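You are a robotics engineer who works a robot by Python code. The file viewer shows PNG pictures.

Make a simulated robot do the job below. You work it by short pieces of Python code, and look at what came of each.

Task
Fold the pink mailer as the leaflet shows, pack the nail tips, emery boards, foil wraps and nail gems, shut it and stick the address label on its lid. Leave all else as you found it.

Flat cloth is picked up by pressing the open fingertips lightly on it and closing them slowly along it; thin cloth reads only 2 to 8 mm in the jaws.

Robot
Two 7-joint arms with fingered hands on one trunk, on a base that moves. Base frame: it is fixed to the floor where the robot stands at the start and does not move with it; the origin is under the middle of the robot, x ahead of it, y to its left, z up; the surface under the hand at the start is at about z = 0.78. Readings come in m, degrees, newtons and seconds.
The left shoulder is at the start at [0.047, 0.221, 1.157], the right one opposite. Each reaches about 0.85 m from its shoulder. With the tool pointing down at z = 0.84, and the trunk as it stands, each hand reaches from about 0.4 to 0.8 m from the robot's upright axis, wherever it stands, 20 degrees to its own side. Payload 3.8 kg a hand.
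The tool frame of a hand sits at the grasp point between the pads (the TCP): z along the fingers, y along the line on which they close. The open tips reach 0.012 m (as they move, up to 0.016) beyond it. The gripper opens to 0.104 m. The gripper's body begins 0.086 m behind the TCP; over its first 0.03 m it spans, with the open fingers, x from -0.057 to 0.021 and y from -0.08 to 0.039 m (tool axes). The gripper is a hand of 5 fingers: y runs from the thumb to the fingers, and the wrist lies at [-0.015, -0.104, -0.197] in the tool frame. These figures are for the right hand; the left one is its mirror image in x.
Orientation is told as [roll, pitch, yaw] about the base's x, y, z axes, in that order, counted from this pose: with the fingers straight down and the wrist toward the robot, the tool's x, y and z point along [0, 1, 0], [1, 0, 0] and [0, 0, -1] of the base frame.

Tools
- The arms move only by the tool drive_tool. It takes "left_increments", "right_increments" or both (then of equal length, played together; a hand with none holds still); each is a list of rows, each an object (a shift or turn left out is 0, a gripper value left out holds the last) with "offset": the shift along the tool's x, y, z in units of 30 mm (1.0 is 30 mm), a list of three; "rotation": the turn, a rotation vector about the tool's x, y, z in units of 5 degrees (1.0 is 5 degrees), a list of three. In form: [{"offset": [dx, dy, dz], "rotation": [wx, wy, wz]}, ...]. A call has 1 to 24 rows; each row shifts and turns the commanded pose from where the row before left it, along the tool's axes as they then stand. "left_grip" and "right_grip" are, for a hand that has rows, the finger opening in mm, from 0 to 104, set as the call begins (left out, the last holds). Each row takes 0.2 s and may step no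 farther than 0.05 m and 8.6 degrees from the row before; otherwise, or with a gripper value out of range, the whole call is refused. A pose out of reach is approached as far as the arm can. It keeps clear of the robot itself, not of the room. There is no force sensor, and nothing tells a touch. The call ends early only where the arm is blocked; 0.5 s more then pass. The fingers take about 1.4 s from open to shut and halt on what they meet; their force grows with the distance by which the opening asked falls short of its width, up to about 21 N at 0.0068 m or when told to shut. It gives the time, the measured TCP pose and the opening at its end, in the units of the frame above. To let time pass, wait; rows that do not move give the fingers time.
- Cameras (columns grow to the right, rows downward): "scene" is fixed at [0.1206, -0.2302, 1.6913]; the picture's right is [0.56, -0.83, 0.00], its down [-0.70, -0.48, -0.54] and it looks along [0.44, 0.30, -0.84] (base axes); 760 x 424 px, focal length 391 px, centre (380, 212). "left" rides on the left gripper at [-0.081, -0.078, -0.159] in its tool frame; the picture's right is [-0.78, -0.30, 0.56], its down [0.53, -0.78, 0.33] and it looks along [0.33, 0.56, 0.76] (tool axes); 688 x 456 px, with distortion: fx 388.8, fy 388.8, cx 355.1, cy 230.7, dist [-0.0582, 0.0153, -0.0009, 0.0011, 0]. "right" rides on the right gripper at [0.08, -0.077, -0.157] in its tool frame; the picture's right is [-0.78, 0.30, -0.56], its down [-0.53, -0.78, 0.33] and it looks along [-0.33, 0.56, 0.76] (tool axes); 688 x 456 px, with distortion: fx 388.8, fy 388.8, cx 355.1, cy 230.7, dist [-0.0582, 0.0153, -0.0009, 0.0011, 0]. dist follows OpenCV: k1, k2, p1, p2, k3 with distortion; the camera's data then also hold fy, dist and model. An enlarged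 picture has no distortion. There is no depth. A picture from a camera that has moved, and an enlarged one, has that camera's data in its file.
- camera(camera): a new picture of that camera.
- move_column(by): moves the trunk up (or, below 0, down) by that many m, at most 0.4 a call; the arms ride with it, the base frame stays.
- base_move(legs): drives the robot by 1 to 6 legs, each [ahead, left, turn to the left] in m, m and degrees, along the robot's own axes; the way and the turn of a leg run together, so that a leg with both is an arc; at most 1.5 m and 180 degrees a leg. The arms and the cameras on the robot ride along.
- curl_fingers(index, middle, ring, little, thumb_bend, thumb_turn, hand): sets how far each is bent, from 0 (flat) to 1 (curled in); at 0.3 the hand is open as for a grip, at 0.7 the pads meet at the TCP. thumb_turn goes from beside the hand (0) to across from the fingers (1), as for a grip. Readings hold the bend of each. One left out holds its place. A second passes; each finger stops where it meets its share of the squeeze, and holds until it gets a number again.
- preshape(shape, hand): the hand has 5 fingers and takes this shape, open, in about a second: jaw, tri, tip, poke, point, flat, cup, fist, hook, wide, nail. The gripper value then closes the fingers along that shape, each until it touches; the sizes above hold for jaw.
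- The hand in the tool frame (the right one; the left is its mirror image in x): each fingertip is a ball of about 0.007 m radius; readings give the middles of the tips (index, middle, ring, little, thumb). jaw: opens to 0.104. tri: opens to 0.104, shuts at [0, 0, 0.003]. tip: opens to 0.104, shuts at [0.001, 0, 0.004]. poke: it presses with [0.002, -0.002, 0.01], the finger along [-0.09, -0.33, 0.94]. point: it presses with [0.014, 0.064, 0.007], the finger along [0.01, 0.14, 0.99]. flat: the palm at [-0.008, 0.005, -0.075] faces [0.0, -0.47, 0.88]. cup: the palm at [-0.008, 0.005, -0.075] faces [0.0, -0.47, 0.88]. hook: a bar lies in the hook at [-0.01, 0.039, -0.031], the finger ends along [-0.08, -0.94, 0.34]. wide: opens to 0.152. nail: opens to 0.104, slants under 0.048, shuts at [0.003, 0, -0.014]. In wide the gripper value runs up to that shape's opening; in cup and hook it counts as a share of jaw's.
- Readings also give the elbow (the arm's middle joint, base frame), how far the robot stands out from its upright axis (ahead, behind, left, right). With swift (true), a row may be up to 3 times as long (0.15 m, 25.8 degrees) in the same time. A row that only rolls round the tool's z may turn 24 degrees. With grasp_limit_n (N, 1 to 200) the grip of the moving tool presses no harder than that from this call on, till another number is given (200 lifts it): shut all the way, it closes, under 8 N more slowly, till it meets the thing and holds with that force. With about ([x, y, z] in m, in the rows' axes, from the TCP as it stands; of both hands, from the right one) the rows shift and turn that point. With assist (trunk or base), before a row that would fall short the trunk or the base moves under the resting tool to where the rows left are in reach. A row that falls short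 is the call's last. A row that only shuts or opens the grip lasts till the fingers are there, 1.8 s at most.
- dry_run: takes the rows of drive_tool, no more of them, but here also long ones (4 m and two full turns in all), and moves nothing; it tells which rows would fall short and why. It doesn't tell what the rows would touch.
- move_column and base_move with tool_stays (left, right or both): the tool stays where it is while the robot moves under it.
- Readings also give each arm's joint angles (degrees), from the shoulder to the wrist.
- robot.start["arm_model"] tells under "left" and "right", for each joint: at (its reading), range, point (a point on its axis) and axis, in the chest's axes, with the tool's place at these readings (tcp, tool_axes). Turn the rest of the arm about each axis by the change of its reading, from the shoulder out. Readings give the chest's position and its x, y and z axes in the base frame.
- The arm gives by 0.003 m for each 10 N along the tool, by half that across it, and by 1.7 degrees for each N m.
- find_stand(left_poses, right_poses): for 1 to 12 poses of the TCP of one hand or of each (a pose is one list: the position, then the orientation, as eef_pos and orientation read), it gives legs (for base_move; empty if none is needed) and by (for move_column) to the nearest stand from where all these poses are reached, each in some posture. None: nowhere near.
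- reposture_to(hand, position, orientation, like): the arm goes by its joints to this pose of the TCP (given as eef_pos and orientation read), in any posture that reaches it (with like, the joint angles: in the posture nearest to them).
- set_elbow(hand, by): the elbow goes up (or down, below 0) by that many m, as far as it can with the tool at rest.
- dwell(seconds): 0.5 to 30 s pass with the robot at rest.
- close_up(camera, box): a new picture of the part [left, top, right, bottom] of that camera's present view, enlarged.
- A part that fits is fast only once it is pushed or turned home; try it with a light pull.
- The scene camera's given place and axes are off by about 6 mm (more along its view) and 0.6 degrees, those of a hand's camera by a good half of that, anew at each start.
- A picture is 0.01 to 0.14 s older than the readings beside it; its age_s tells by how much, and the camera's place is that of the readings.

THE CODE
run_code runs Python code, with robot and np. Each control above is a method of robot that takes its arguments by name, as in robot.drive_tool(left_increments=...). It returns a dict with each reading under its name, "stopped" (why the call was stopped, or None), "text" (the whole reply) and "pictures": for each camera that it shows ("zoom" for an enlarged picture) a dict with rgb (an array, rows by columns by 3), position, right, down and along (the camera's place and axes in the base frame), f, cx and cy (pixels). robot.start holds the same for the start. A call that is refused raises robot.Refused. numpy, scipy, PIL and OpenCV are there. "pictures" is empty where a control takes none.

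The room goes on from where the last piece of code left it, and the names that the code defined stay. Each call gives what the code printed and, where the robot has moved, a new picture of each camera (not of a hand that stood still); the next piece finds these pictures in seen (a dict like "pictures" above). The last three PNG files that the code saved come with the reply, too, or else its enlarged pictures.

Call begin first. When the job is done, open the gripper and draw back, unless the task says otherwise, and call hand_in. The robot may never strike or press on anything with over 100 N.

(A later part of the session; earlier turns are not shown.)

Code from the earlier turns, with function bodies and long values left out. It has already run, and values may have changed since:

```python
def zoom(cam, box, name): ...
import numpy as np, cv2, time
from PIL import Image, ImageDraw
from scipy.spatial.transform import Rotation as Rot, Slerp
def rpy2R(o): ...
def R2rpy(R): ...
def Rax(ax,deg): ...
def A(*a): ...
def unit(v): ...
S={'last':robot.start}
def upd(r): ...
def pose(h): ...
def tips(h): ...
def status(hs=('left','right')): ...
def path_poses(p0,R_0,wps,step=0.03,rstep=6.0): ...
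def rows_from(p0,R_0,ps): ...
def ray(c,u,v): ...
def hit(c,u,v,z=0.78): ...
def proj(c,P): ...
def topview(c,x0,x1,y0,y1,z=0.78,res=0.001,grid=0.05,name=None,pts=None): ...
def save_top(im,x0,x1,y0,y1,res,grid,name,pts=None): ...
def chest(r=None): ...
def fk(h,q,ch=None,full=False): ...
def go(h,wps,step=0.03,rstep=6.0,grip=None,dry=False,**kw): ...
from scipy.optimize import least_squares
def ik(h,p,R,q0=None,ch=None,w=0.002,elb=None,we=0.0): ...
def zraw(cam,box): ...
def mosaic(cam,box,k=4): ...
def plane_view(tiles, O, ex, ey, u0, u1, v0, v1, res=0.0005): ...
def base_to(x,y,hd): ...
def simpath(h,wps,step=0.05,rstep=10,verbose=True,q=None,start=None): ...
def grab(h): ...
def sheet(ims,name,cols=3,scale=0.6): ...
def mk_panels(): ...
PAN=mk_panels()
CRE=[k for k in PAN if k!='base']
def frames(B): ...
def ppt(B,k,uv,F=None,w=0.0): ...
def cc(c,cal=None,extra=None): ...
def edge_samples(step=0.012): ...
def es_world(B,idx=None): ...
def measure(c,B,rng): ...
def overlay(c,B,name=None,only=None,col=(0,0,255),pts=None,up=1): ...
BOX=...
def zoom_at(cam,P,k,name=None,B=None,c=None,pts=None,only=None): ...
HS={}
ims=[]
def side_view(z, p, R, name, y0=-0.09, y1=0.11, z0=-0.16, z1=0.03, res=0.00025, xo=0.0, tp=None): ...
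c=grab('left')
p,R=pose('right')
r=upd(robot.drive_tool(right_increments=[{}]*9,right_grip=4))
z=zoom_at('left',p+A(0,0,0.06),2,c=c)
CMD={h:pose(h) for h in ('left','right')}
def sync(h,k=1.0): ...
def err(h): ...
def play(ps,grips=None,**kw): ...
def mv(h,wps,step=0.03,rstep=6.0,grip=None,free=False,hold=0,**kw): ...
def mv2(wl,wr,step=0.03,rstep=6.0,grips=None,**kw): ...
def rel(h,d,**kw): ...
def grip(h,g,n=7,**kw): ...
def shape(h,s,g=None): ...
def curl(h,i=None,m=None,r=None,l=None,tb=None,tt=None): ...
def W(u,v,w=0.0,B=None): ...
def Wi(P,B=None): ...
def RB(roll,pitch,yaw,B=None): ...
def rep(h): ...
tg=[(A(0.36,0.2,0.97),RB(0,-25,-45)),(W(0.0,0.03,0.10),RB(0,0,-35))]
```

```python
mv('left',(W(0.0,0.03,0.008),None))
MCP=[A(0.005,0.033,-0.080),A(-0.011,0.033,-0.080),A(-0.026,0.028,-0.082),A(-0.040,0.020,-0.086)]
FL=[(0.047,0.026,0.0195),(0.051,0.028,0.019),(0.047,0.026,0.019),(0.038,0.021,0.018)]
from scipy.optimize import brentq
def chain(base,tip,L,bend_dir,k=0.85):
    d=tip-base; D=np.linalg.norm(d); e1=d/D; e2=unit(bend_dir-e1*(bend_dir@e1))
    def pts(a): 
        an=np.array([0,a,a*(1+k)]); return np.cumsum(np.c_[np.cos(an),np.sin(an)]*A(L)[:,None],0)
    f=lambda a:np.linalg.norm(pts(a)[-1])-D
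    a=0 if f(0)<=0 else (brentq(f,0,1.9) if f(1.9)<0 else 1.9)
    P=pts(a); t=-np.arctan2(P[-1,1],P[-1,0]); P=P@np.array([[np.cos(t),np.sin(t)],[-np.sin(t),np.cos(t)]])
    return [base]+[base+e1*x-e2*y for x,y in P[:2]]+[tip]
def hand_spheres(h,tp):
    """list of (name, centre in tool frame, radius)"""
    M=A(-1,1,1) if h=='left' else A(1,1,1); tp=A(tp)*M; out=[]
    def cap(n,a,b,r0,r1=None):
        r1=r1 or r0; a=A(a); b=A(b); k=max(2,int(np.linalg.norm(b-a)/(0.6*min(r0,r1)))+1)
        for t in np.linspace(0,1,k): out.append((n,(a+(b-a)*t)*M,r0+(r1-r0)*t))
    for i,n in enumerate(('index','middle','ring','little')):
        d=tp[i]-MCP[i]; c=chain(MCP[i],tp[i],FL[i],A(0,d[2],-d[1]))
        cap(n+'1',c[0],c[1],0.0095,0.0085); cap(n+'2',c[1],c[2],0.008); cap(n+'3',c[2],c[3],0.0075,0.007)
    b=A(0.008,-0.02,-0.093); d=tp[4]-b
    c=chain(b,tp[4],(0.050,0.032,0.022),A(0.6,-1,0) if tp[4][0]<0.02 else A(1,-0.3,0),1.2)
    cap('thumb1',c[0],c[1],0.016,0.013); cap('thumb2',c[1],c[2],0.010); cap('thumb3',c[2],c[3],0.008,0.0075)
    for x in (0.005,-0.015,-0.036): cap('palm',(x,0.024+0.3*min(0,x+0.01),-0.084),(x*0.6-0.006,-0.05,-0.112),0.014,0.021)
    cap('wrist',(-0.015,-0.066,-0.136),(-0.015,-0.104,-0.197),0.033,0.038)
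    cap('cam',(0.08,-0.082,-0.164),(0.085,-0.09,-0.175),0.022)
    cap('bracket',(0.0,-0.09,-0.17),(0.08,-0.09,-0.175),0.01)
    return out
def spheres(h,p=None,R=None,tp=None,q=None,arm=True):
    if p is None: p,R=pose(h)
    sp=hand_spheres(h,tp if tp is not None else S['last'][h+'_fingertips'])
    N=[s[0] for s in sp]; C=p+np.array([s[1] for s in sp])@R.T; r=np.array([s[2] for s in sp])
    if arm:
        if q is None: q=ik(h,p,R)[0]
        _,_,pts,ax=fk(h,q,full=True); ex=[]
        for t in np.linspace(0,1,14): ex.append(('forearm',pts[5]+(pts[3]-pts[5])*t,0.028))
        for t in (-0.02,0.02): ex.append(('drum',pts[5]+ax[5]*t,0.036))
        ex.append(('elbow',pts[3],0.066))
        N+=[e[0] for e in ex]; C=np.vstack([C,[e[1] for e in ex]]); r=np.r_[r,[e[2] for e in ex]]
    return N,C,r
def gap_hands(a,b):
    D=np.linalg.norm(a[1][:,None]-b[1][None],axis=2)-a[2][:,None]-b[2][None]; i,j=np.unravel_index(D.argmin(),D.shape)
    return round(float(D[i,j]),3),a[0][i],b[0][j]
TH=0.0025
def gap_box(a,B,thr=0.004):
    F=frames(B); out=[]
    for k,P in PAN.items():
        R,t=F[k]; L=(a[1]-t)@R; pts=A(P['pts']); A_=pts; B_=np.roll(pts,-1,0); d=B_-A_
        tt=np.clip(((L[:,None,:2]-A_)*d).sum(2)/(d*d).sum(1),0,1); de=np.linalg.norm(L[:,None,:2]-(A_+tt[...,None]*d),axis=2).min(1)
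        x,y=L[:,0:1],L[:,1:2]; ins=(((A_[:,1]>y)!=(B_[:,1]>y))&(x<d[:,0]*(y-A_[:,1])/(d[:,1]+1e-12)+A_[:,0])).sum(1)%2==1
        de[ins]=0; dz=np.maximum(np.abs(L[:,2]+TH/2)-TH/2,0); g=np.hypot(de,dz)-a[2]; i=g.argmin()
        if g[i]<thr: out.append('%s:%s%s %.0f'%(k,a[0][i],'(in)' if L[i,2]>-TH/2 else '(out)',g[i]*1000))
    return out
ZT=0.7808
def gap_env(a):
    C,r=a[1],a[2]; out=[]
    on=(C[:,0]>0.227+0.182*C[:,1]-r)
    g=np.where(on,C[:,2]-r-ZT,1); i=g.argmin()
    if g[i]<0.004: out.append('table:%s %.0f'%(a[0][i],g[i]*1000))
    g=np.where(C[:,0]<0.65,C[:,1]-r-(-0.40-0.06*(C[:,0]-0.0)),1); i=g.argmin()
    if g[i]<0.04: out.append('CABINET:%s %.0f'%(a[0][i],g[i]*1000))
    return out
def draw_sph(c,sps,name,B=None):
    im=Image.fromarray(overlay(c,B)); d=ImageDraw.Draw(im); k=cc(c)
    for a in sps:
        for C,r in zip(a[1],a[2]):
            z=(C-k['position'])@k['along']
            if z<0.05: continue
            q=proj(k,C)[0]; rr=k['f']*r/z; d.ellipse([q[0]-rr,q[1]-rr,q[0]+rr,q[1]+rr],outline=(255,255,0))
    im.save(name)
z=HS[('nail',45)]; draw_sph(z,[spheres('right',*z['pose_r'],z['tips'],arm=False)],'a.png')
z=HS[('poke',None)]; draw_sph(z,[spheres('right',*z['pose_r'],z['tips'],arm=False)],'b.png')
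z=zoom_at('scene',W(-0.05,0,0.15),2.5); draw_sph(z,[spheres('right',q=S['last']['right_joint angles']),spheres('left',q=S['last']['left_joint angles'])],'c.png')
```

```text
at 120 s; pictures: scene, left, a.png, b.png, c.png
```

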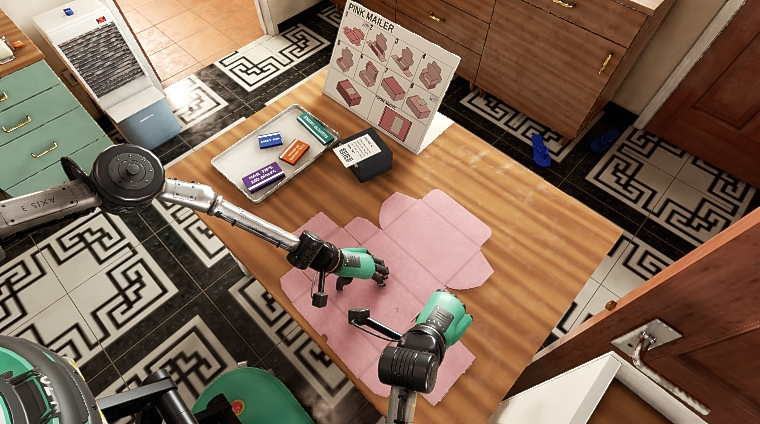

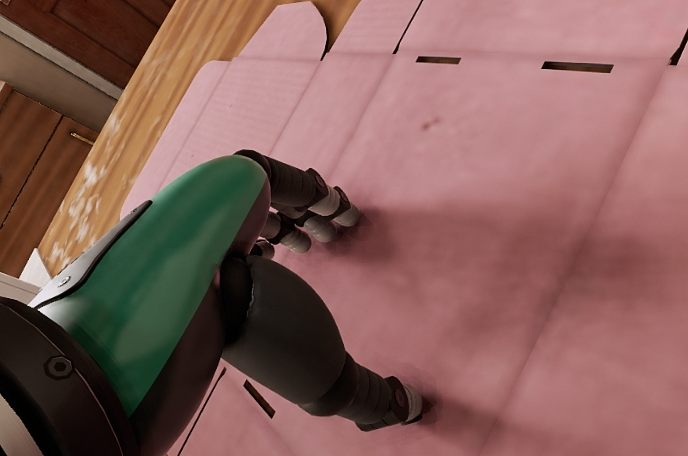

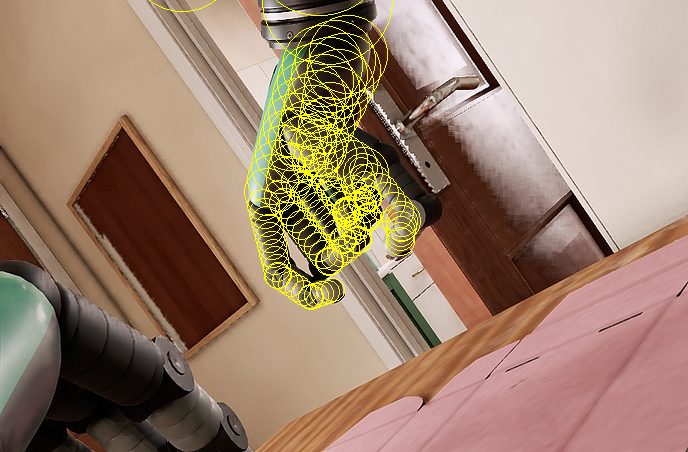

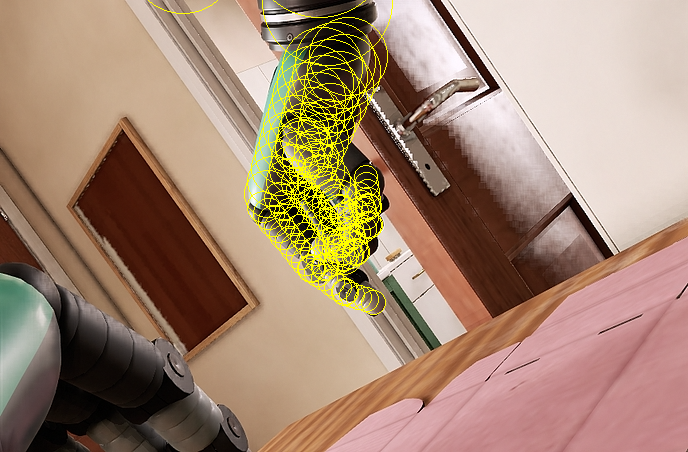

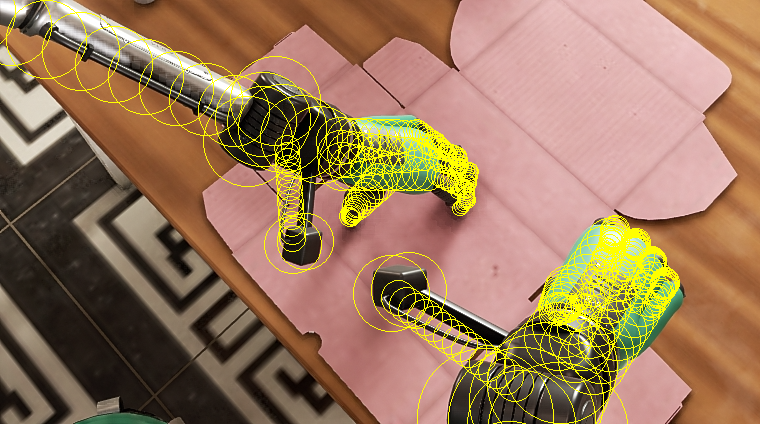

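```python
mv('left',(W(0.0,0.03,0.007),None))
mv('left',(W(0.0,0.085,0.007),None),step=0.008); rep('left')
mv('left',(W(0.0,0.085,0.08),None))
def base_to(x,y,hd,**kw):
    bx,by,bh=S['last']['robot x, y, heading']
    c,s=np.cos(np.radians(bh)),np.sin(np.radians(bh))
    dx,dy=x-bx,y-by
    legs=[[float(c*dx+s*dy),float(-s*dx+c*dy),0.0]] if np.hypot(dx,dy)>0.008 else []
    if abs(hd-bh)>1: legs.append([0,0,float(hd-bh)])
    r=upd(robot.base_move(legs=legs,**kw)); print(r['robot x, y, heading'],r['stopped'])
    for h in CMD: sync(h)
    return r
base_to(-0.125,0.18,-11.4)
def fit_box(cams,B,keys,rngs=(10,5,3),prior=None,verbose=True):
    B=dict(B)
    for rng in rngs:
        OB=[measure(c,B,rng*max(1,c['f']/600)) for c in cams]
        OB=[(cc(c),np.array([o[0] for o in ob]),np.array([o[1] for o in ob]),np.array([o[2] for o in ob])) for c,ob in zip(cams,OB) if ob]
        x0=A([B[k] for k in keys])
        def res(x):
            B2=dict(B); B2.update(zip(keys,x)); Wd=es_world(B2); r=[]
            for k,i,q,n in OB: r.append(((proj(k,Wd[i])-q)*n).sum(1))
            r.append([(a-b)*(20 if k in 'xyz' else 0.05) for k,a,b in zip(keys,x,x0)])
            return np.concatenate(r)
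        s=least_squares(res,x0,loss='cauchy',f_scale=max(1,rng/4),x_scale='jac'); B.update(zip(keys,map(float,s.x)))
    if verbose: print({k:round(B[k],4) for k in keys},'n',len(s.fun),'med',np.median(np.abs(s.fun)).round(2))
    return B
p=W(0,0.055); BOX['x'],BOX['y']=p[:2]
z=zoom_at('scene',W(0.07,0),1.7)
BOX=fit_box([z],BOX,['x','y','yaw']); overlay(z,BOX,'a.png'); status()
```

```text
left err mm [-1.4 -4.7  4.2] deg [-0.5 -0.2 -0.2] bend [0.36, 0.35, 0.36, 0.37, 0.35, 0.97] J [71.7, 19.7, -120.5, 64.4, 51.6, -15.6, 47.7] elb [0.1967, 0.3436, 1.2057]
[-0.125, 0.1818, -11.5] None
{'x': 0.3856, 'y': -0.0293, 'yaw': -11.2782} n 95 med 0.12
left [0.4088, 0.1276, 0.8627] [-0.1, -0.3, -46.4] open 0.0888 jaw J [81.3, 26.4, -120.6, 78.4, 54.2, -22.0, 47.8] elb [0.2164, 0.448, 1.2546]
right [0.3679, -0.1268, 0.9796] [0.1, -10.0, -1.1] open 0.005 jaw J [24.9, 43.1, -32.6, 104.5, 28.8, -57.2, 28.1] elb [-0.0783, -0.2445, 1.1192]
t 125.0 stopped None base [-0.125, 0.1818, -11.5] chest [-0.1507, 0.1847, 1.314]
at 125 s; pictures: scene, right, left, a.png
```

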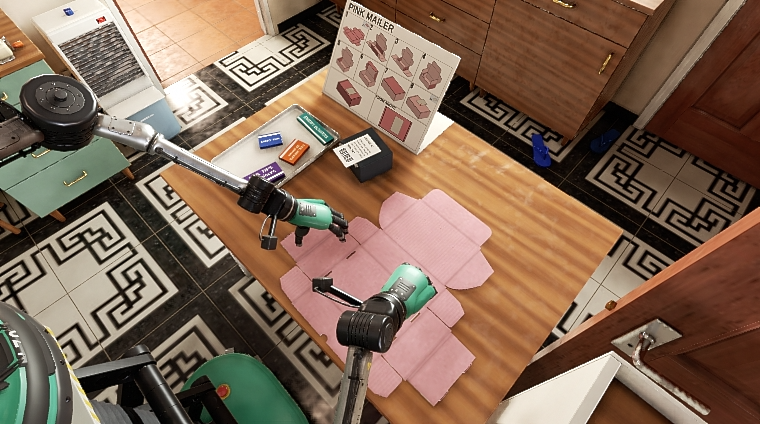

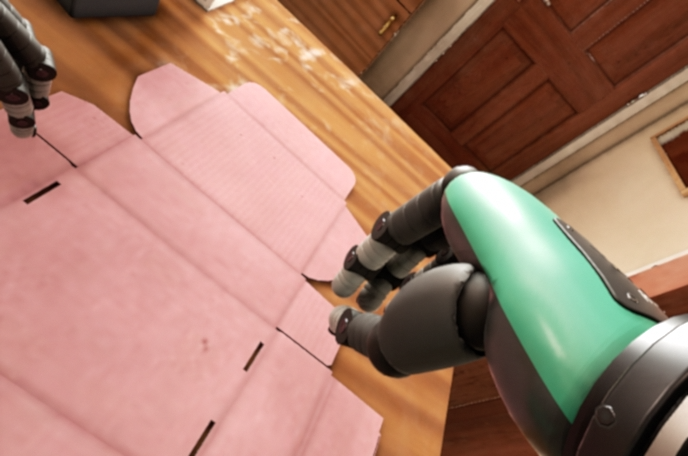

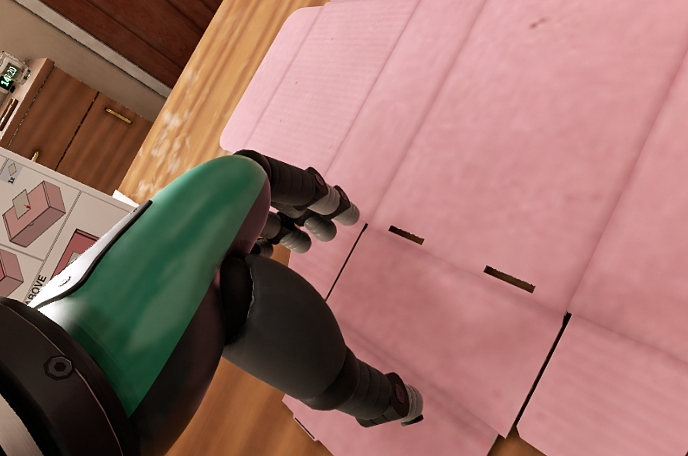

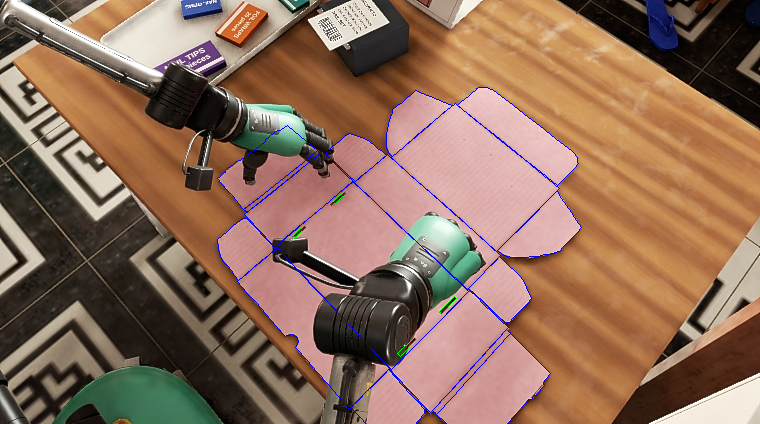

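```python
LH=(W(0.025,0.06,0.008),RB(0,0,-70))
mv('right',(W(-0.14,-0.08,0.12),RB(0,0,0)),free=True)
shape('right','nail',45); r=curl('right',i=0.95); print(r['right_fingertips'],r['right_bend'])
mv('left',[(LH[0]+A(0,0,0.05),LH[1])],grip=70,free=True)
mv('left',LH,step=0.015); rep('left')
def at_tip(h,i,P,R,tp=None):
    t=A(tp if tp is not None else S['last'][h+'_fingertips'][i]); return (A(P)-R@t,R)
R=RB(0,4,0)
for u,w in ((-0.16,0.006),(-0.08,0.07),(-0.03,0.06)):
    tg=at_tip('right',4,W(u,-0.05,w),R); a=spheres('right',*tg); print(gap_hands(a,spheres('left')),gap_env(a),gap_box(a,BOX), ik('right',*tg)[:3])
mv('right',at_tip('right',4,W(-0.160,-0.05,0.03),R),free=True)
mv('right',at_tip('right',4,W(-0.160,-0.05,0.012),R),free=True); rep('right')
zoom_at('left',W(-0.15,-0.05,0.01),4,'a.png'); zoom_at('right',W(-0.15,-0.05,0.01),3,'b.png',BOX);
```

```text
[[0.0051, -0.0062, -0.0381], [-0.0089, -0.0042, -0.0467], [-0.025, -0.007, -0.054], [-0.0363, -0.0082, -0.0614], [0.0018, -0.0301, -0.0149]] [0.88, 0.93, 0.95, 0.96, 0.4, 1.0]
left err mm [-0.3  3.2 38.5] deg [-0.3  0.2 -0. ] bend [0.43, 0.43, 0.43, 0.44, 0.43, 0.99] J [62.3, -9.1, -89.7, 10.8, 119.8, -43.9, -72.6] elb [0.1615, 0.2724, 1.1787]
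(0.114, 'cam', 'cam') ['table:thumb3 1'] [] (array([  6.7976,  32.4142, -41.1174,  96.4896,   4.2205, -55.414 ,  48.0266]), np.float64(4.387844892724709e-06), np.float64(0.00033720015106482754))
(0.052, 'cam', 'cam') [] [] (array([ 19.866 ,  29.0725, -39.3823,  91.5657,  13.7808, -62.4264,  39.8121]), np.float64(5.6769289677225246e-06), np.float64(0.0011570074593992936))
(0.038, 'cam', 'cam') [] [] (array([ 27.5632,  23.1512, -39.8178,  77.0786,  15.7493, -57.9579,  34.9722]), np.float64(9.709701490407124e-06), np.float64(0.0020142259774372858))
right err mm [-0.1  0.1  0.2] deg [0.1 0.2 0.2] bend [0.95, 0.93, 0.95, 0.96, 0.4, 1.0] J [7.1, 33.4, -41.5, 98.0, 5.1, -56.4, 48.1] elb [-0.134, -0.1904, 1.0632]
at 137 s; pictures: scene, right, left, a.png, b.png
```

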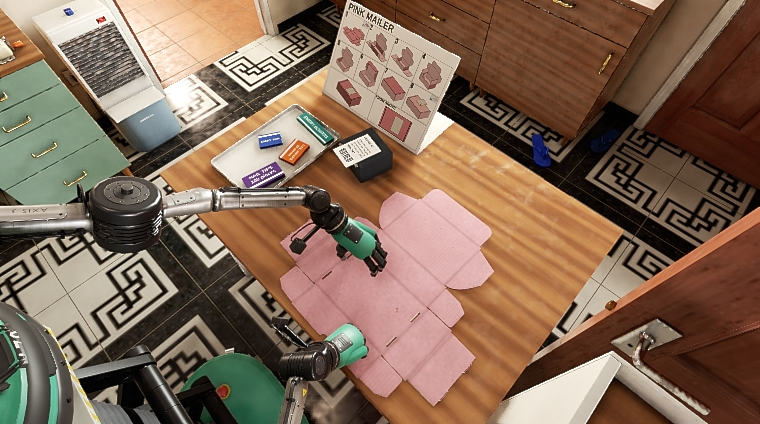

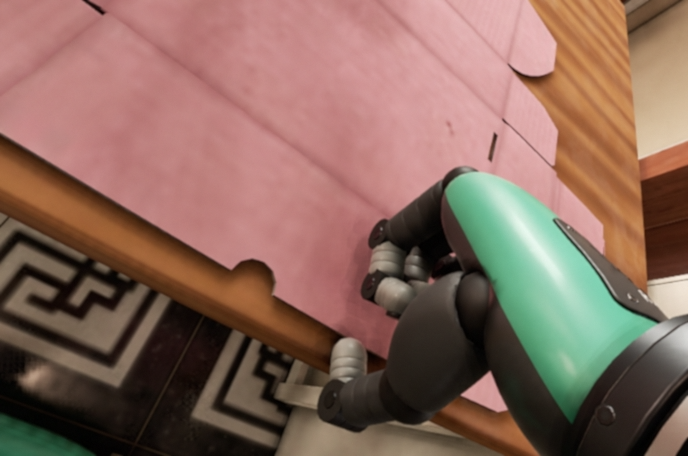

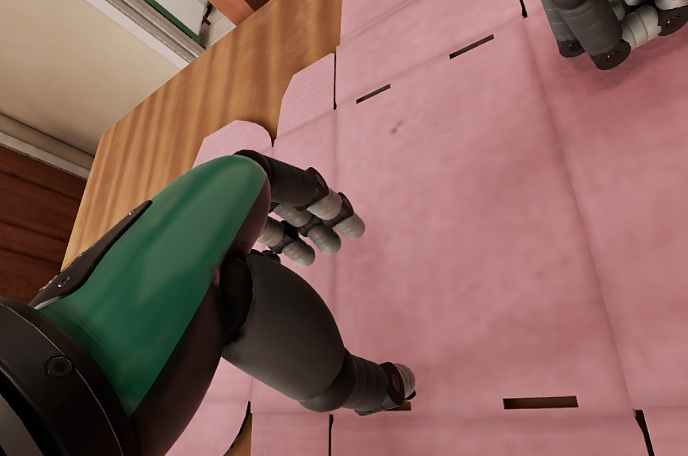

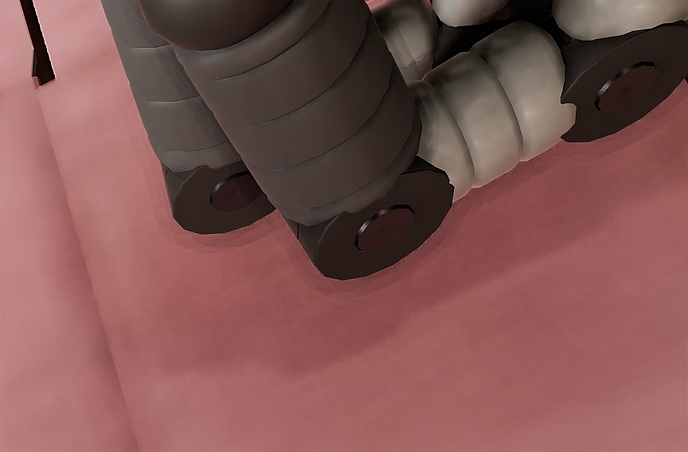

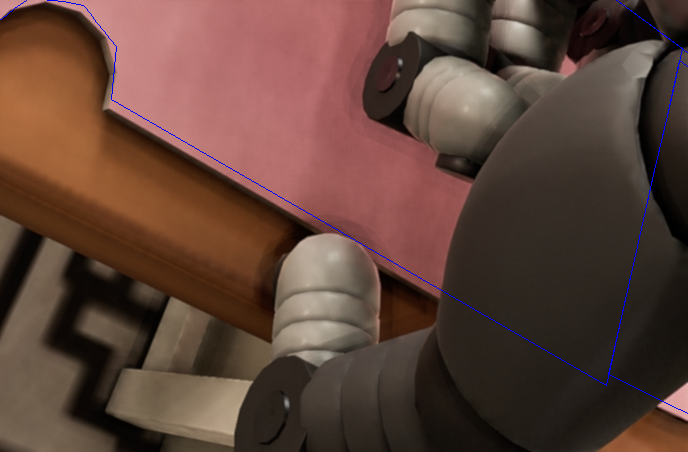

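```python
r=robot.dry_run(left_increments=[{}]); print(r['text'])
mv('right',at_tip('right',4,W(-0.160,-0.05,0.06),R))
r=mv('left',(LH[0]+A(0,0,0.09),LH[1])); print(r['text']); rep('left')
```

```text
every row is in reach
left fingertips at the last pose, as now bent (base frame): [[0.421, -0.015, 0.825], [0.438, -0.013, 0.825], [0.453, -0.011, 0.829], [0.468, -0.009, 0.841], [0.414, 0.07, 0.826]]
time_s: 138.5
left_eef_pos: [0.4193, 0.0271, 0.922]
left_orientation: [0.0, 0.0, -81.3]
left_opening: 0.0724
left_shape: jaw
left_bend: [0.43, 0.43, 0.43, 0.44, 0.43, 0.99]
left_fingertips: [[-0.0058, 0.0409, 0.005], [0.0106, 0.042, 0.0037], [0.0264, 0.0426, -0.0004], [0.0415, 0.0428, -0.012], [0.0, -0.0427, 0.0024]]
left_joint angles: [72.9, 10.6, -94.9, 50.4, 106.1, -41.9, -42.2]
left_elbow: [0.2087, 0.3665, 1.2198]
right_eef_pos: [0.2457, -0.0546, 0.8261]
right_orientation: [0.0, 3.8, -11.3]
right_opening: 0.024
right_shape: fingers
right_bend: [0.95, 0.93, 0.95, 0.96, 0.4, 1.0]
right_fingertips: [[0.0046, -0.0122, -0.0484], [-0.0089, -0.0042, -0.0467], [-0.025, -0.007, -0.054], [-0.0363, -0.0082, -0.0614], [0.0018, -0.0301, -0.0149]]
right_joint angles: [7.0, 35.9, -39.4, 106.6, 7.3, -63.4, 47.7]
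right_elbow: [-0.1356, -0.199, 1.0675]
left joints allow a turn about the tool's z of: [20.0, -10.0]
trunk travel left (down, up): [-0.383, 0.073]
robot x, y, heading: [-0.125, 0.1816, -11.5]
stands out: [0.631, 0.378, 0.334, 0.456]
chest position: [-0.1505, 0.1874, 1.3138]
chest axes: [[0.9806, -0.1956, -0.0151], [0.1956, 0.9807, -0.0002], [0.0148, -0.0027, 0.9999]]
left err mm [-2.6  2.5 40.5] deg [-0. -0. -0.] bend [0.43, 0.43, 0.43, 0.44, 0.43, 0.99] J [72.9, 10.6, -94.9, 50.4, 106.1, -41.9, -42.2] elb [0.2087, 0.3665, 1.2198]
at 138 s; pictures: scene, right, left
```

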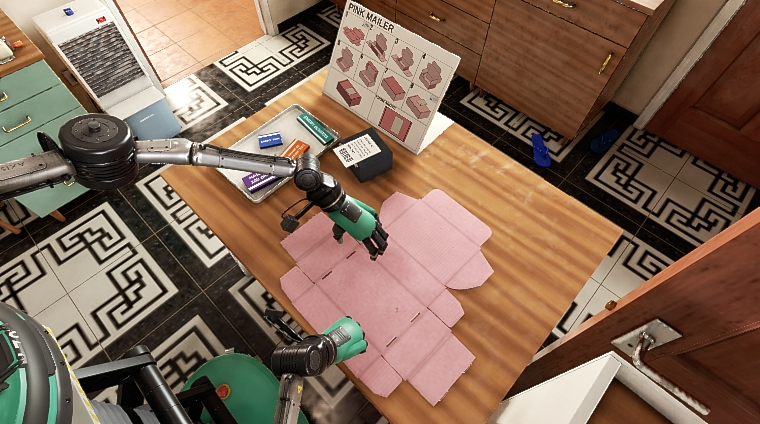

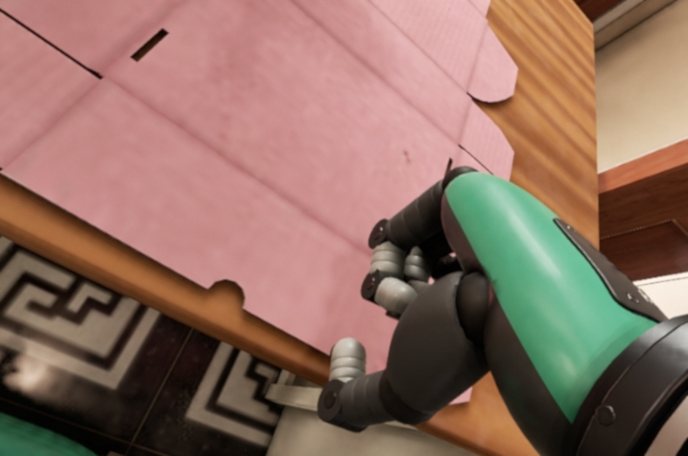

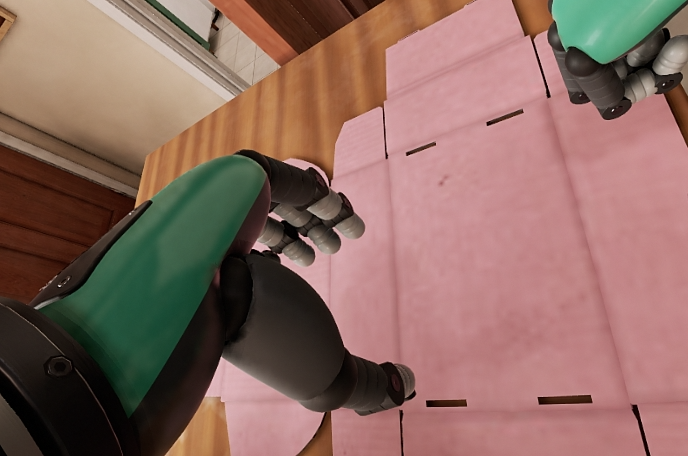

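```python
def extra(r):
    L=r['text'].split('\n'); i=[k for k,l in enumerate(L) if l.startswith('chest axes')]
    return [l for l in L[i[0]+1:] if l.strip()] if i else []
def play(ps,grips=None,**kw):
    n=max(len(v) for v in ps.values())
    ps={h:list(v)+[v[-1]]*(n-len(v)) for h,v in ps.items()}
    for i in range(0,n,24):
        a=dict(kw)
        for h,v in ps.items():
            a[h+'_increments']=rows_from(*CMD[h],v[i:i+24])
            if grips and grips.get(h) is not None: a[h+'_grip']=grips[h]
        r=upd(robot.drive_tool(**a))
        for h,v in ps.items(): CMD[h]=v[min(i+24,n)-1]
        ex=extra(r)
        if ex: print('NOTE',ex)
        if r['stopped'] or any('short' in e for e in ex) or any(np.linalg.norm(err(h)[0])>20 for h in ps):
            print('errs',{h:err(h)[0] for h in ps})
            for h in ps: sync(h)
            raise RuntimeError('stopped: '+str(r['stopped'])+str(ex))
    return r
def column(by,**kw):
    r=upd(robot.move_column(by=by,**kw)); print(r['chest position'],r['stopped'],extra(r))
    for h in CMD: sync(h)
sync('left'); sync('right')
mv('right',(CMD['right'][0]+A(0.06,-0.03,0.08),None))
column(-0.09,tool_stays='both'); status()
base_to(-0.09,0.15,-11.4,tool_stays='both'); status()
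print(ik('left',*LH)[:3], ik('right',*at_tip('right',4,W(-0.160,-0.05,0.006),R))[:3])
```

```text
[-0.1348, 0.1833, 1.2217] None []
left [0.4212, 0.027, 0.9226] [-0.1, 0.0, -81.3] open 0.0724 jaw J [86.2, 18.8, -94.9, 68.1, 102.3, -46.3, -27.8] elb [0.2385, 0.3999, 1.1805]
right [0.3079, -0.0832, 0.9058] [0.0, 3.6, -11.2] open 0.024 fingers J [26.5, 38.6, -30.8, 118.0, 25.4, -86.6, 40.4] elb [-0.0605, -0.2305, 1.0099]
t 141.8 stopped None base [-0.125, 0.1815, -11.5] chest [-0.1348, 0.1833, 1.2217]
[-0.0914, 0.1502, -11.4] None
left [0.4212, 0.0272, 0.9203] [-0.1, 0.0, -81.3] open 0.0724 jaw J [87.2, 28.3, -97.0, 83.6, 97.0, -43.6, -19.8] elb [0.2689, 0.4157, 1.1843]
right [0.3081, -0.0834, 0.9045] [0.0, 3.7, -11.3] open 0.024 fingers J [22.4, 38.7, -32.8, 125.9, 21.5, -90.1, 45.2] elb [-0.0433, -0.2599, 1.0032]
t 143.3 stopped None base [-0.0914, 0.1502, -11.4] chest [-0.0969, 0.1513, 1.223]
(array([ 73.5785,  21.3096, -99.0075,  69.0967,  96.5985, -34.1333, -31.0743]), np.float64(4.342559400336979e-06), np.float64(0.0013940461627408687)) (array([  5.786 ,  40.4565, -42.0764, 121.8031,   3.7566, -72.4835,  54.3881]), np.float64(2.954999060892327e-06), np.float64(0.0017756918986871822))
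at 143 s; pictures: scene, right
```

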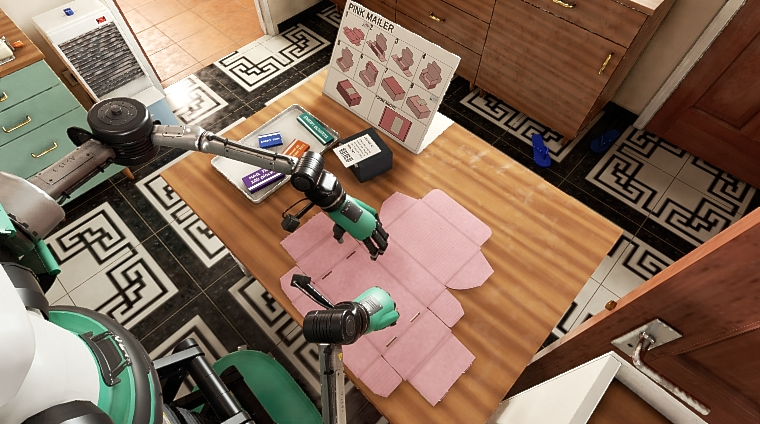

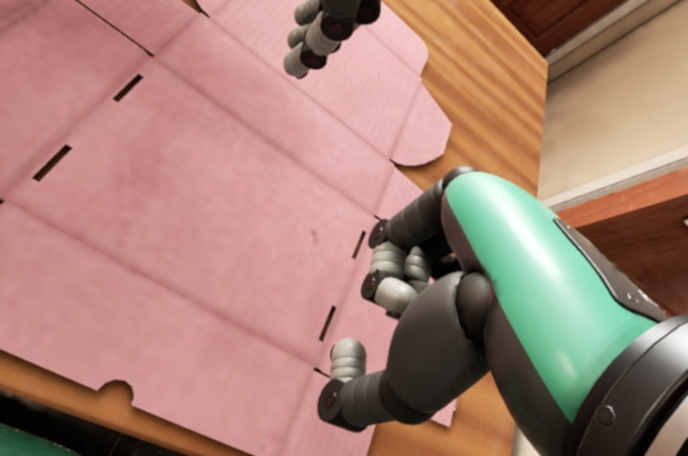

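```python
mv('left',(LH[0]+A(0,0,0.03),LH[1]),free=True); mv('left',LH,step=0.015); rep('left')
R=RB(0,4,0); TP=A(S['last']['right_fingertips'][4])
def th_to(u,v,w,R=R,**kw):
    r=mv('right',at_tip('right',4,W(u,v,w),R,TP),**kw); print((u,v,w),'tip',Wi(tips('right')[4]),'err',err('right')[0].round(1),r['right_bend'][4:]); return r
th_to(-0.159,-0.05,0.03,free=True); th_to(-0.159,-0.05,0.012,free=True); th_to(-0.159,-0.05,0.005,step=0.005)
for u in (-0.155,-0.152,-0.149): th_to(u,-0.05,0.005,step=0.003)
th_to(-0.148,-0.05,0.012,step=0.002)
th_to(-0.146,-0.05,0.02,step=0.002)
zoom_at('right',W(-0.15,-0.04,0.01),3,'b.png',BOX);
```

```text
left err mm [-0.3 -0.5  2.3] deg [-0.3  0.2 -0. ] bend [0.43, 0.43, 0.43, 0.44, 0.43, 0.99] J [73.5, 21.4, -98.2, 69.1, 96.5, -34.8, -31.2] elb [0.2551, 0.3862, 1.1157]
(-0.159, -0.05, 0.03) tip [-0.1614 -0.0515  0.0302] err [-1.7 -0.7  0.3] [0.4, 1.0]
(-0.159, -0.05, 0.012) tip [-0.16   -0.0493  0.0128] err [-0.6  0.6  0.7] [0.4, 1.0]
(-0.159, -0.05, 0.005) tip [-0.1607 -0.0509  0.0051] err [-2.  -0.6 -0.1] [0.4, 1.0]
(-0.155, -0.05, 0.005) tip [-0.1553 -0.0506  0.0062] err [-0.5 -0.5  1. ] [0.4, 1.0]
(-0.152, -0.05, 0.005) tip [-0.1545 -0.0521  0.0051] err [-2.1  0.4  0.9] [0.4, 1.0]
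(-0.149, -0.05, 0.005) tip [-0.1507 -0.0522  0.0052] err [-1.3  0.1  1. ] [0.39, 1.0]
(-0.148, -0.05, 0.012) tip [-0.1481 -0.051   0.0128] err [-0.1 -0.3  0.6] [0.4, 1.0]
(-0.146, -0.05, 0.02) tip [-0.1456 -0.0499  0.0201] err [ 0.7  0.6 -0.1] [0.4, 1.0]
at 152 s; pictures: scene, right, left, b.png
```

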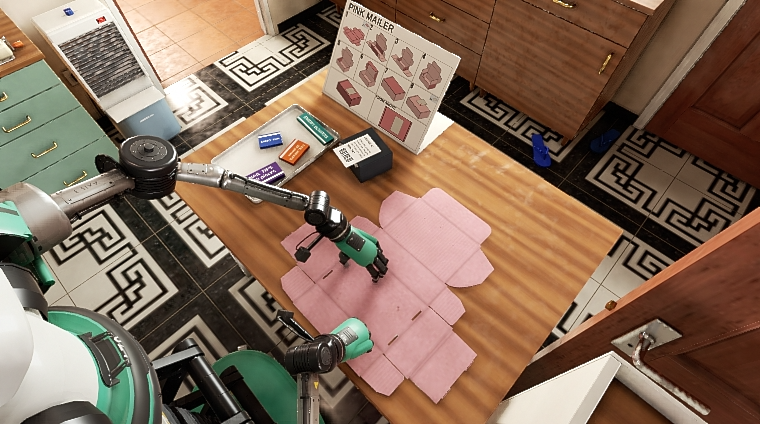

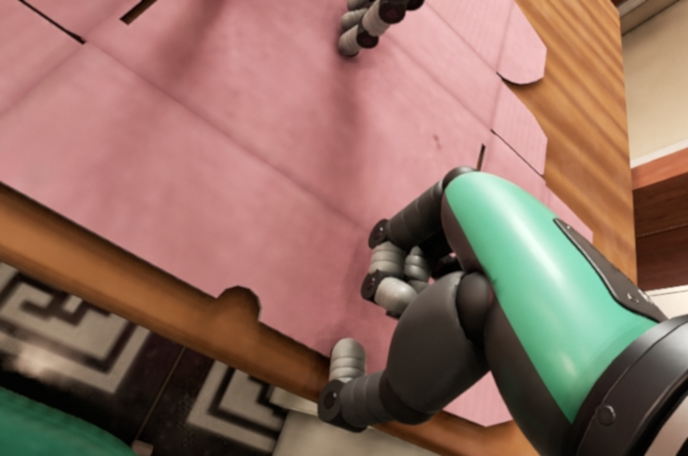

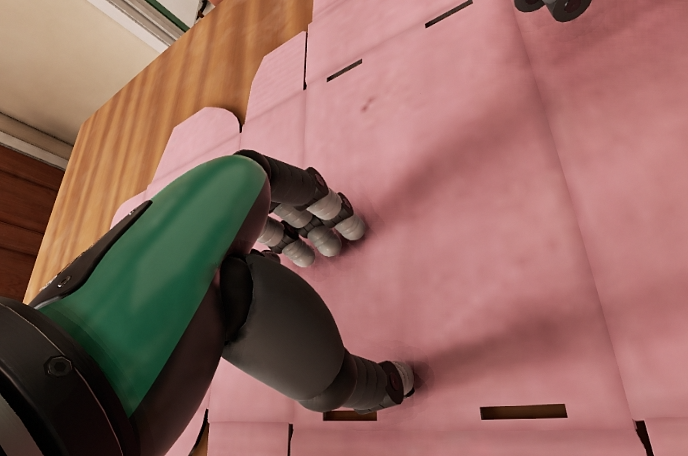

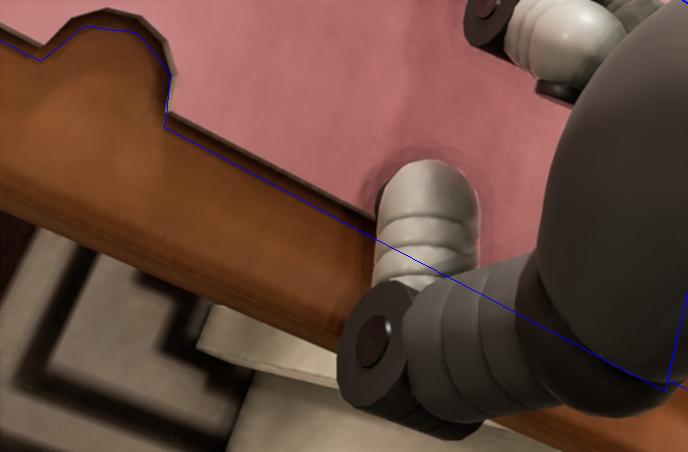

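```python
th_to(-0.16,-0.04,0.03,free=True)
rel('left',(0,0,0.03))
z=zoom_at('scene',W(0.07,0),1.7); BOX=fit_box([z],BOX,['x','y','yaw'])
LH=(W(0.02,-0.01,0.006),RB(0,0,-85)); print(ik('left',*LH)[:3], gap_hands(spheres('left',*LH),spheres('right')))
mv('left',(LH[0]+A(0,0,0.03),LH[1]),free=True); mv('left',LH,step=0.015); rep('left')
R=RB(0,6,0)
th_to(-0.159,-0.03,0.012,R,free=True); th_to(-0.159,-0.03,0.0045,R,step=0.005)
for u in (-0.155,-0.152,-0.150): th_to(u,-0.03,0.0045,R,step=0.003)
z1=zoom_at('right',W(-0.15,-0.02,0.0),3,'a.png',BOX);
th_to(-0.1495,-0.03,0.011,R,step=0.001)
z2=zoom_at('right',W(-0.15,-0.02,0.0),3,'b.png',BOX);
```

```text
(-0.16, -0.04, 0.03) tip [-0.1607 -0.0418  0.0324] err [-0.6 -0.7  1.5] [0.4, 1.0]
{'x': 0.3895, 'y': -0.0297, 'yaw': -10.5798} n 106 med 0.09
(array([ 70.3373,   5.6773, -92.2026,  49.9044, 105.0574, -44.8996, -54.0241]), np.float64(1.2454892904092657e-05), np.float64(0.004494965233374882)) (0.09, 'palm', 'index1')
left err mm [-0.2 -2.4  5.3] deg [-0.3 -0.2  0.2] bend [0.43, 0.44, 0.43, 0.44, 0.43, 0.99] J [70.8, 5.8, -92.5, 50.4, 105.3, -44.5, -53.5] elb [0.2461, 0.3099, 1.103]
(-0.159, -0.03, 0.012) tip [-0.1571 -0.0315  0.0114] err [ 1.4 -1.  -0.4] [0.4, 1.0]
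(-0.159, -0.03, 0.0045) tip [-0.1588 -0.0306  0.0061] err [ 0.4 -0.   1.6] [0.4, 1.0]
(-0.155, -0.03, 0.0045) tip [-0.1548 -0.0302  0.0056] err [0.4 0.5 1. ] [0.4, 1.0]
(-0.152, -0.03, 0.0045) tip [-0.1542 -0.0314  0.0042] err [-1.6  1.2  0.4] [0.39, 1.0]
(-0.15, -0.03, 0.0045) tip [-0.1534 -0.0315  0.0055] err [-2.8  1.4  1.7] [0.39, 1.0]
(-0.1495, -0.03, 0.011) tip [-0.1538 -0.0287  0.0074] err [-2.6  1.9 -2. ] [0.39, 1.0]
at 162 s; pictures: scene, right, left, a.png, b.png
```

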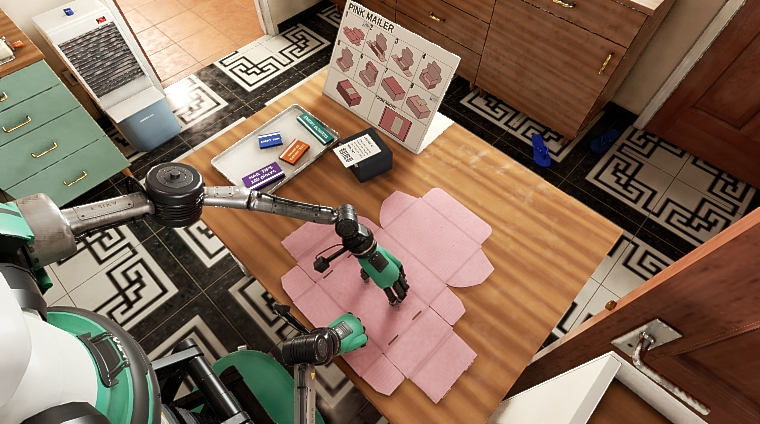

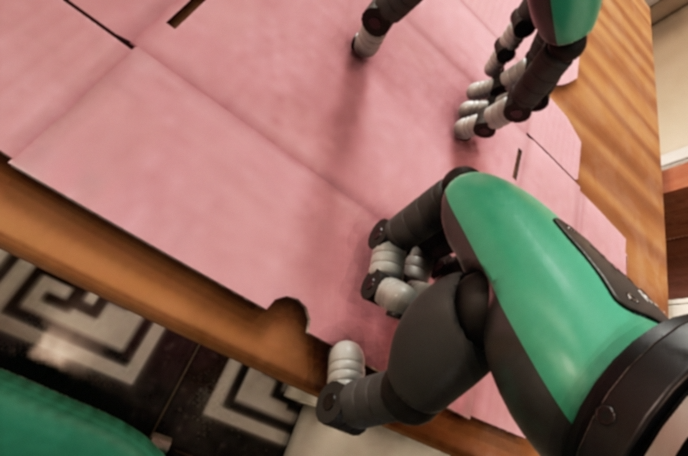

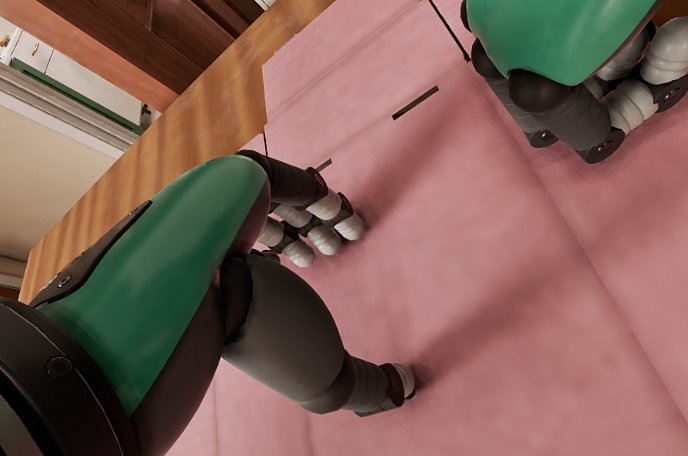

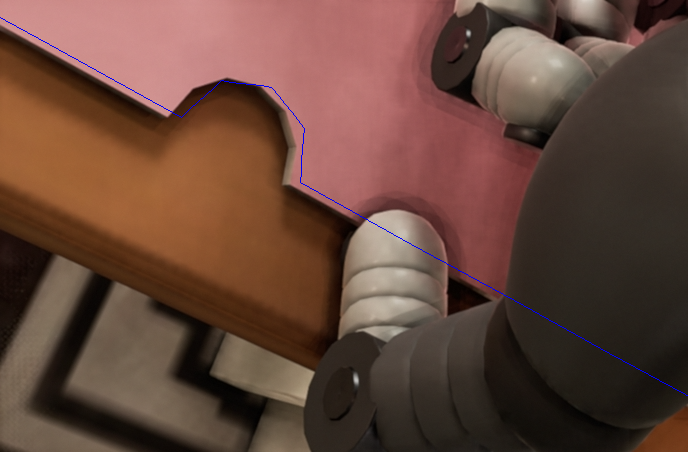

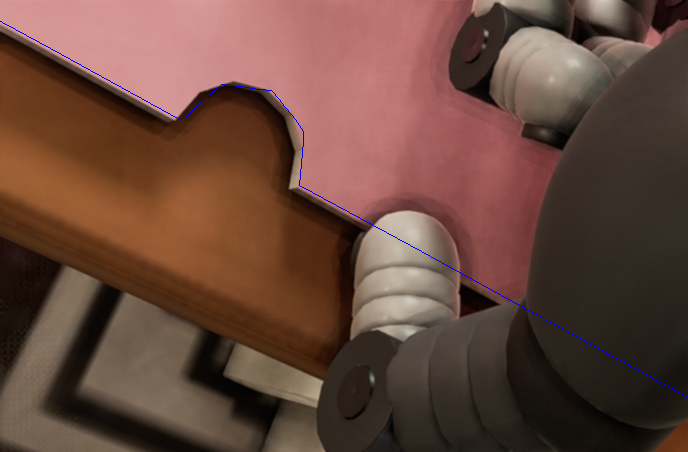

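```python
ims=[]
for u,w in ((-0.149,0.016),(-0.1475,0.022),(-0.145,0.029)):
    th_to(u,-0.03,w,R,step=0.0015,hold=1)
    ims.append(overlay(zoom_at('right',W(-0.15,-0.02,0.0),2.5),BOX))
sheet(ims,'a.png',2,0.9)
z=zoom_at('scene',W(-0.1,0.05),3,'b.png',BOX)
```

```text
(-0.149, -0.03, 0.016) tip [-0.1481 -0.031   0.0161] err [ 0.5 -0.   0.5] [0.4, 1.0]
(-0.1475, -0.03, 0.022) tip [-0.1462 -0.0312  0.0219] err [ 0.9 -0.2  0.3] [0.4, 1.0]
(-0.145, -0.03, 0.029) tip [-0.1441 -0.0314  0.0278] err [ 0.5 -0.4 -0.8] [0.4, 1.0]
at 166 s; pictures: scene, right, a.png, b.png
```

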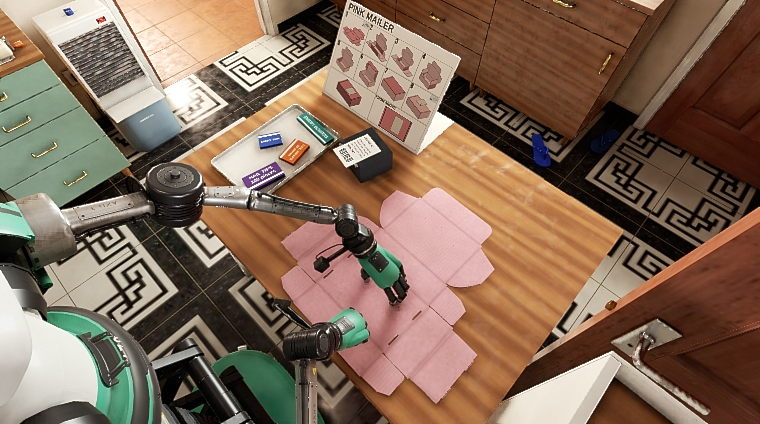

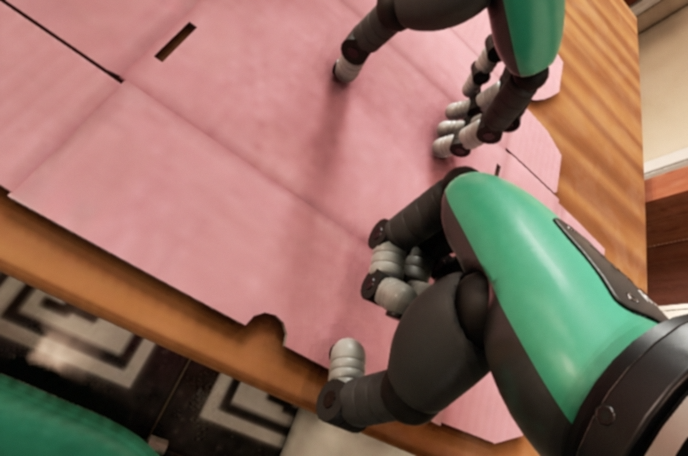

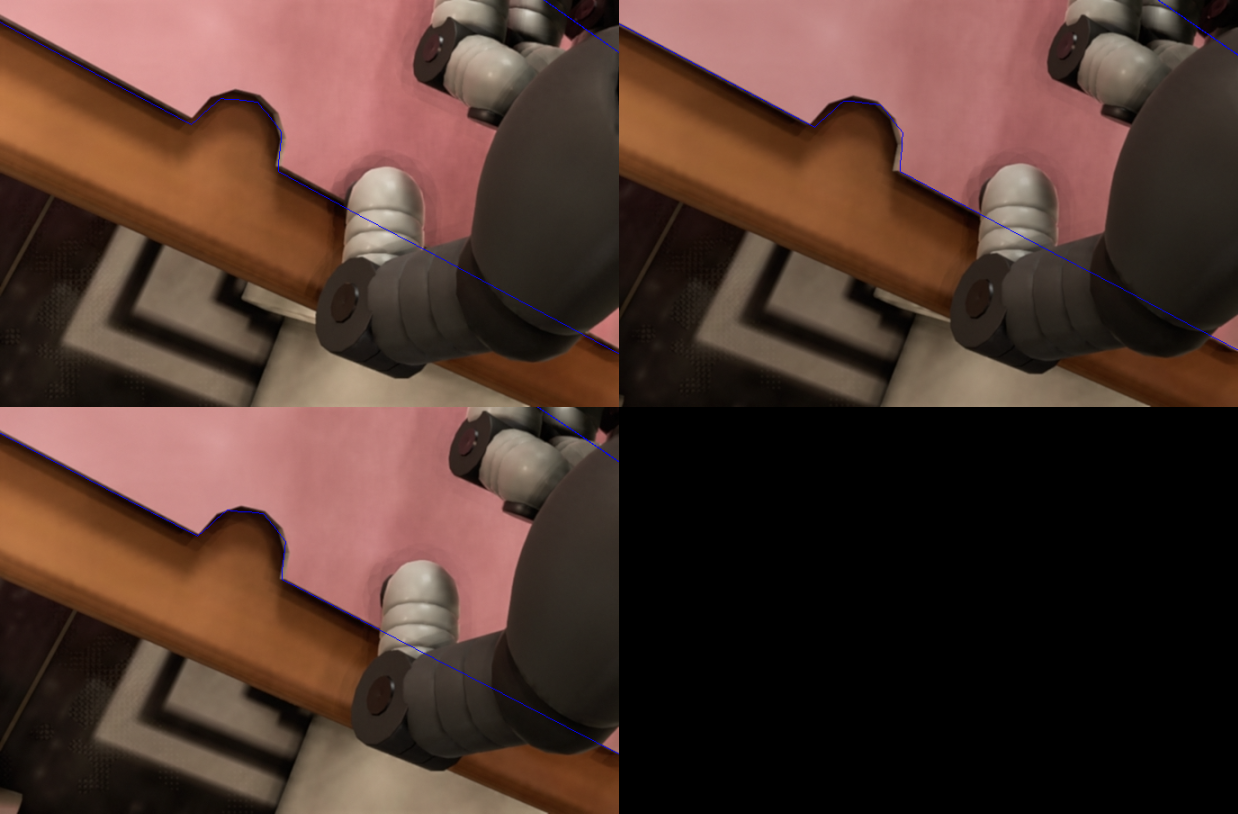

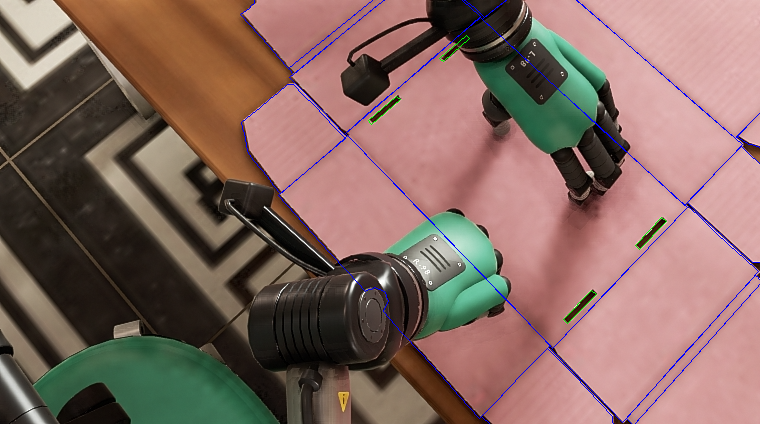

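```python
mv2((CMD['left'][0]+A(0,0,0.07),None),(CMD['right'][0]+A(0,0,0.07),None))
shape('left','poke'); shape('right','poke')
PK={h:A(S['last'][h+'_fingertips'][0]) for h in ('left','right')}; print(PK)
RL=RB(0,-10,-15); RR=RB(0,-10,10)
def tp(h,P,R,t=None): return at_tip(h,0,P,R,PK[h] if t is None else t)
for u in (0.09,-0.03):
    for h,v,R_ in (('left',0.23,RL),('right',-0.23,RR)):
        tg=tp(h,W(u,v,0.005),R_); q,e,er,pts=ik(h,*tg); a=spheres(h,*tg,q=q); print(h,q.round(0),round(e,4),pts[3],gap_env(a))
```

```text
{'left': array([-0.0024,  0.001 ,  0.0027]), 'right': array([ 0.0022, -0.0003,  0.0036])}
left [ 39.  36. -54.  84.  24. -41.  34.] 0.0 [0.1675 0.4784 1.0243] ['table:index3 1']
right [ 29.  43. -32.  78.  45. -37.   5.] 0.0 [-0.0262 -0.2783  1.0246] ['table:index3 1']
left [ 20.  47. -47. 111.  10. -47.  47.] 0.0 [0.0963 0.5423 1.0188] ['table:index3 1']
right [  8.  65. -33. 105.  30. -29.  36.] 0.0 [-0.1209 -0.3327  1.0838] ['table:index3 1', 'CABINET:elbow -6']
at 172 s; pictures: scene, right, left
```

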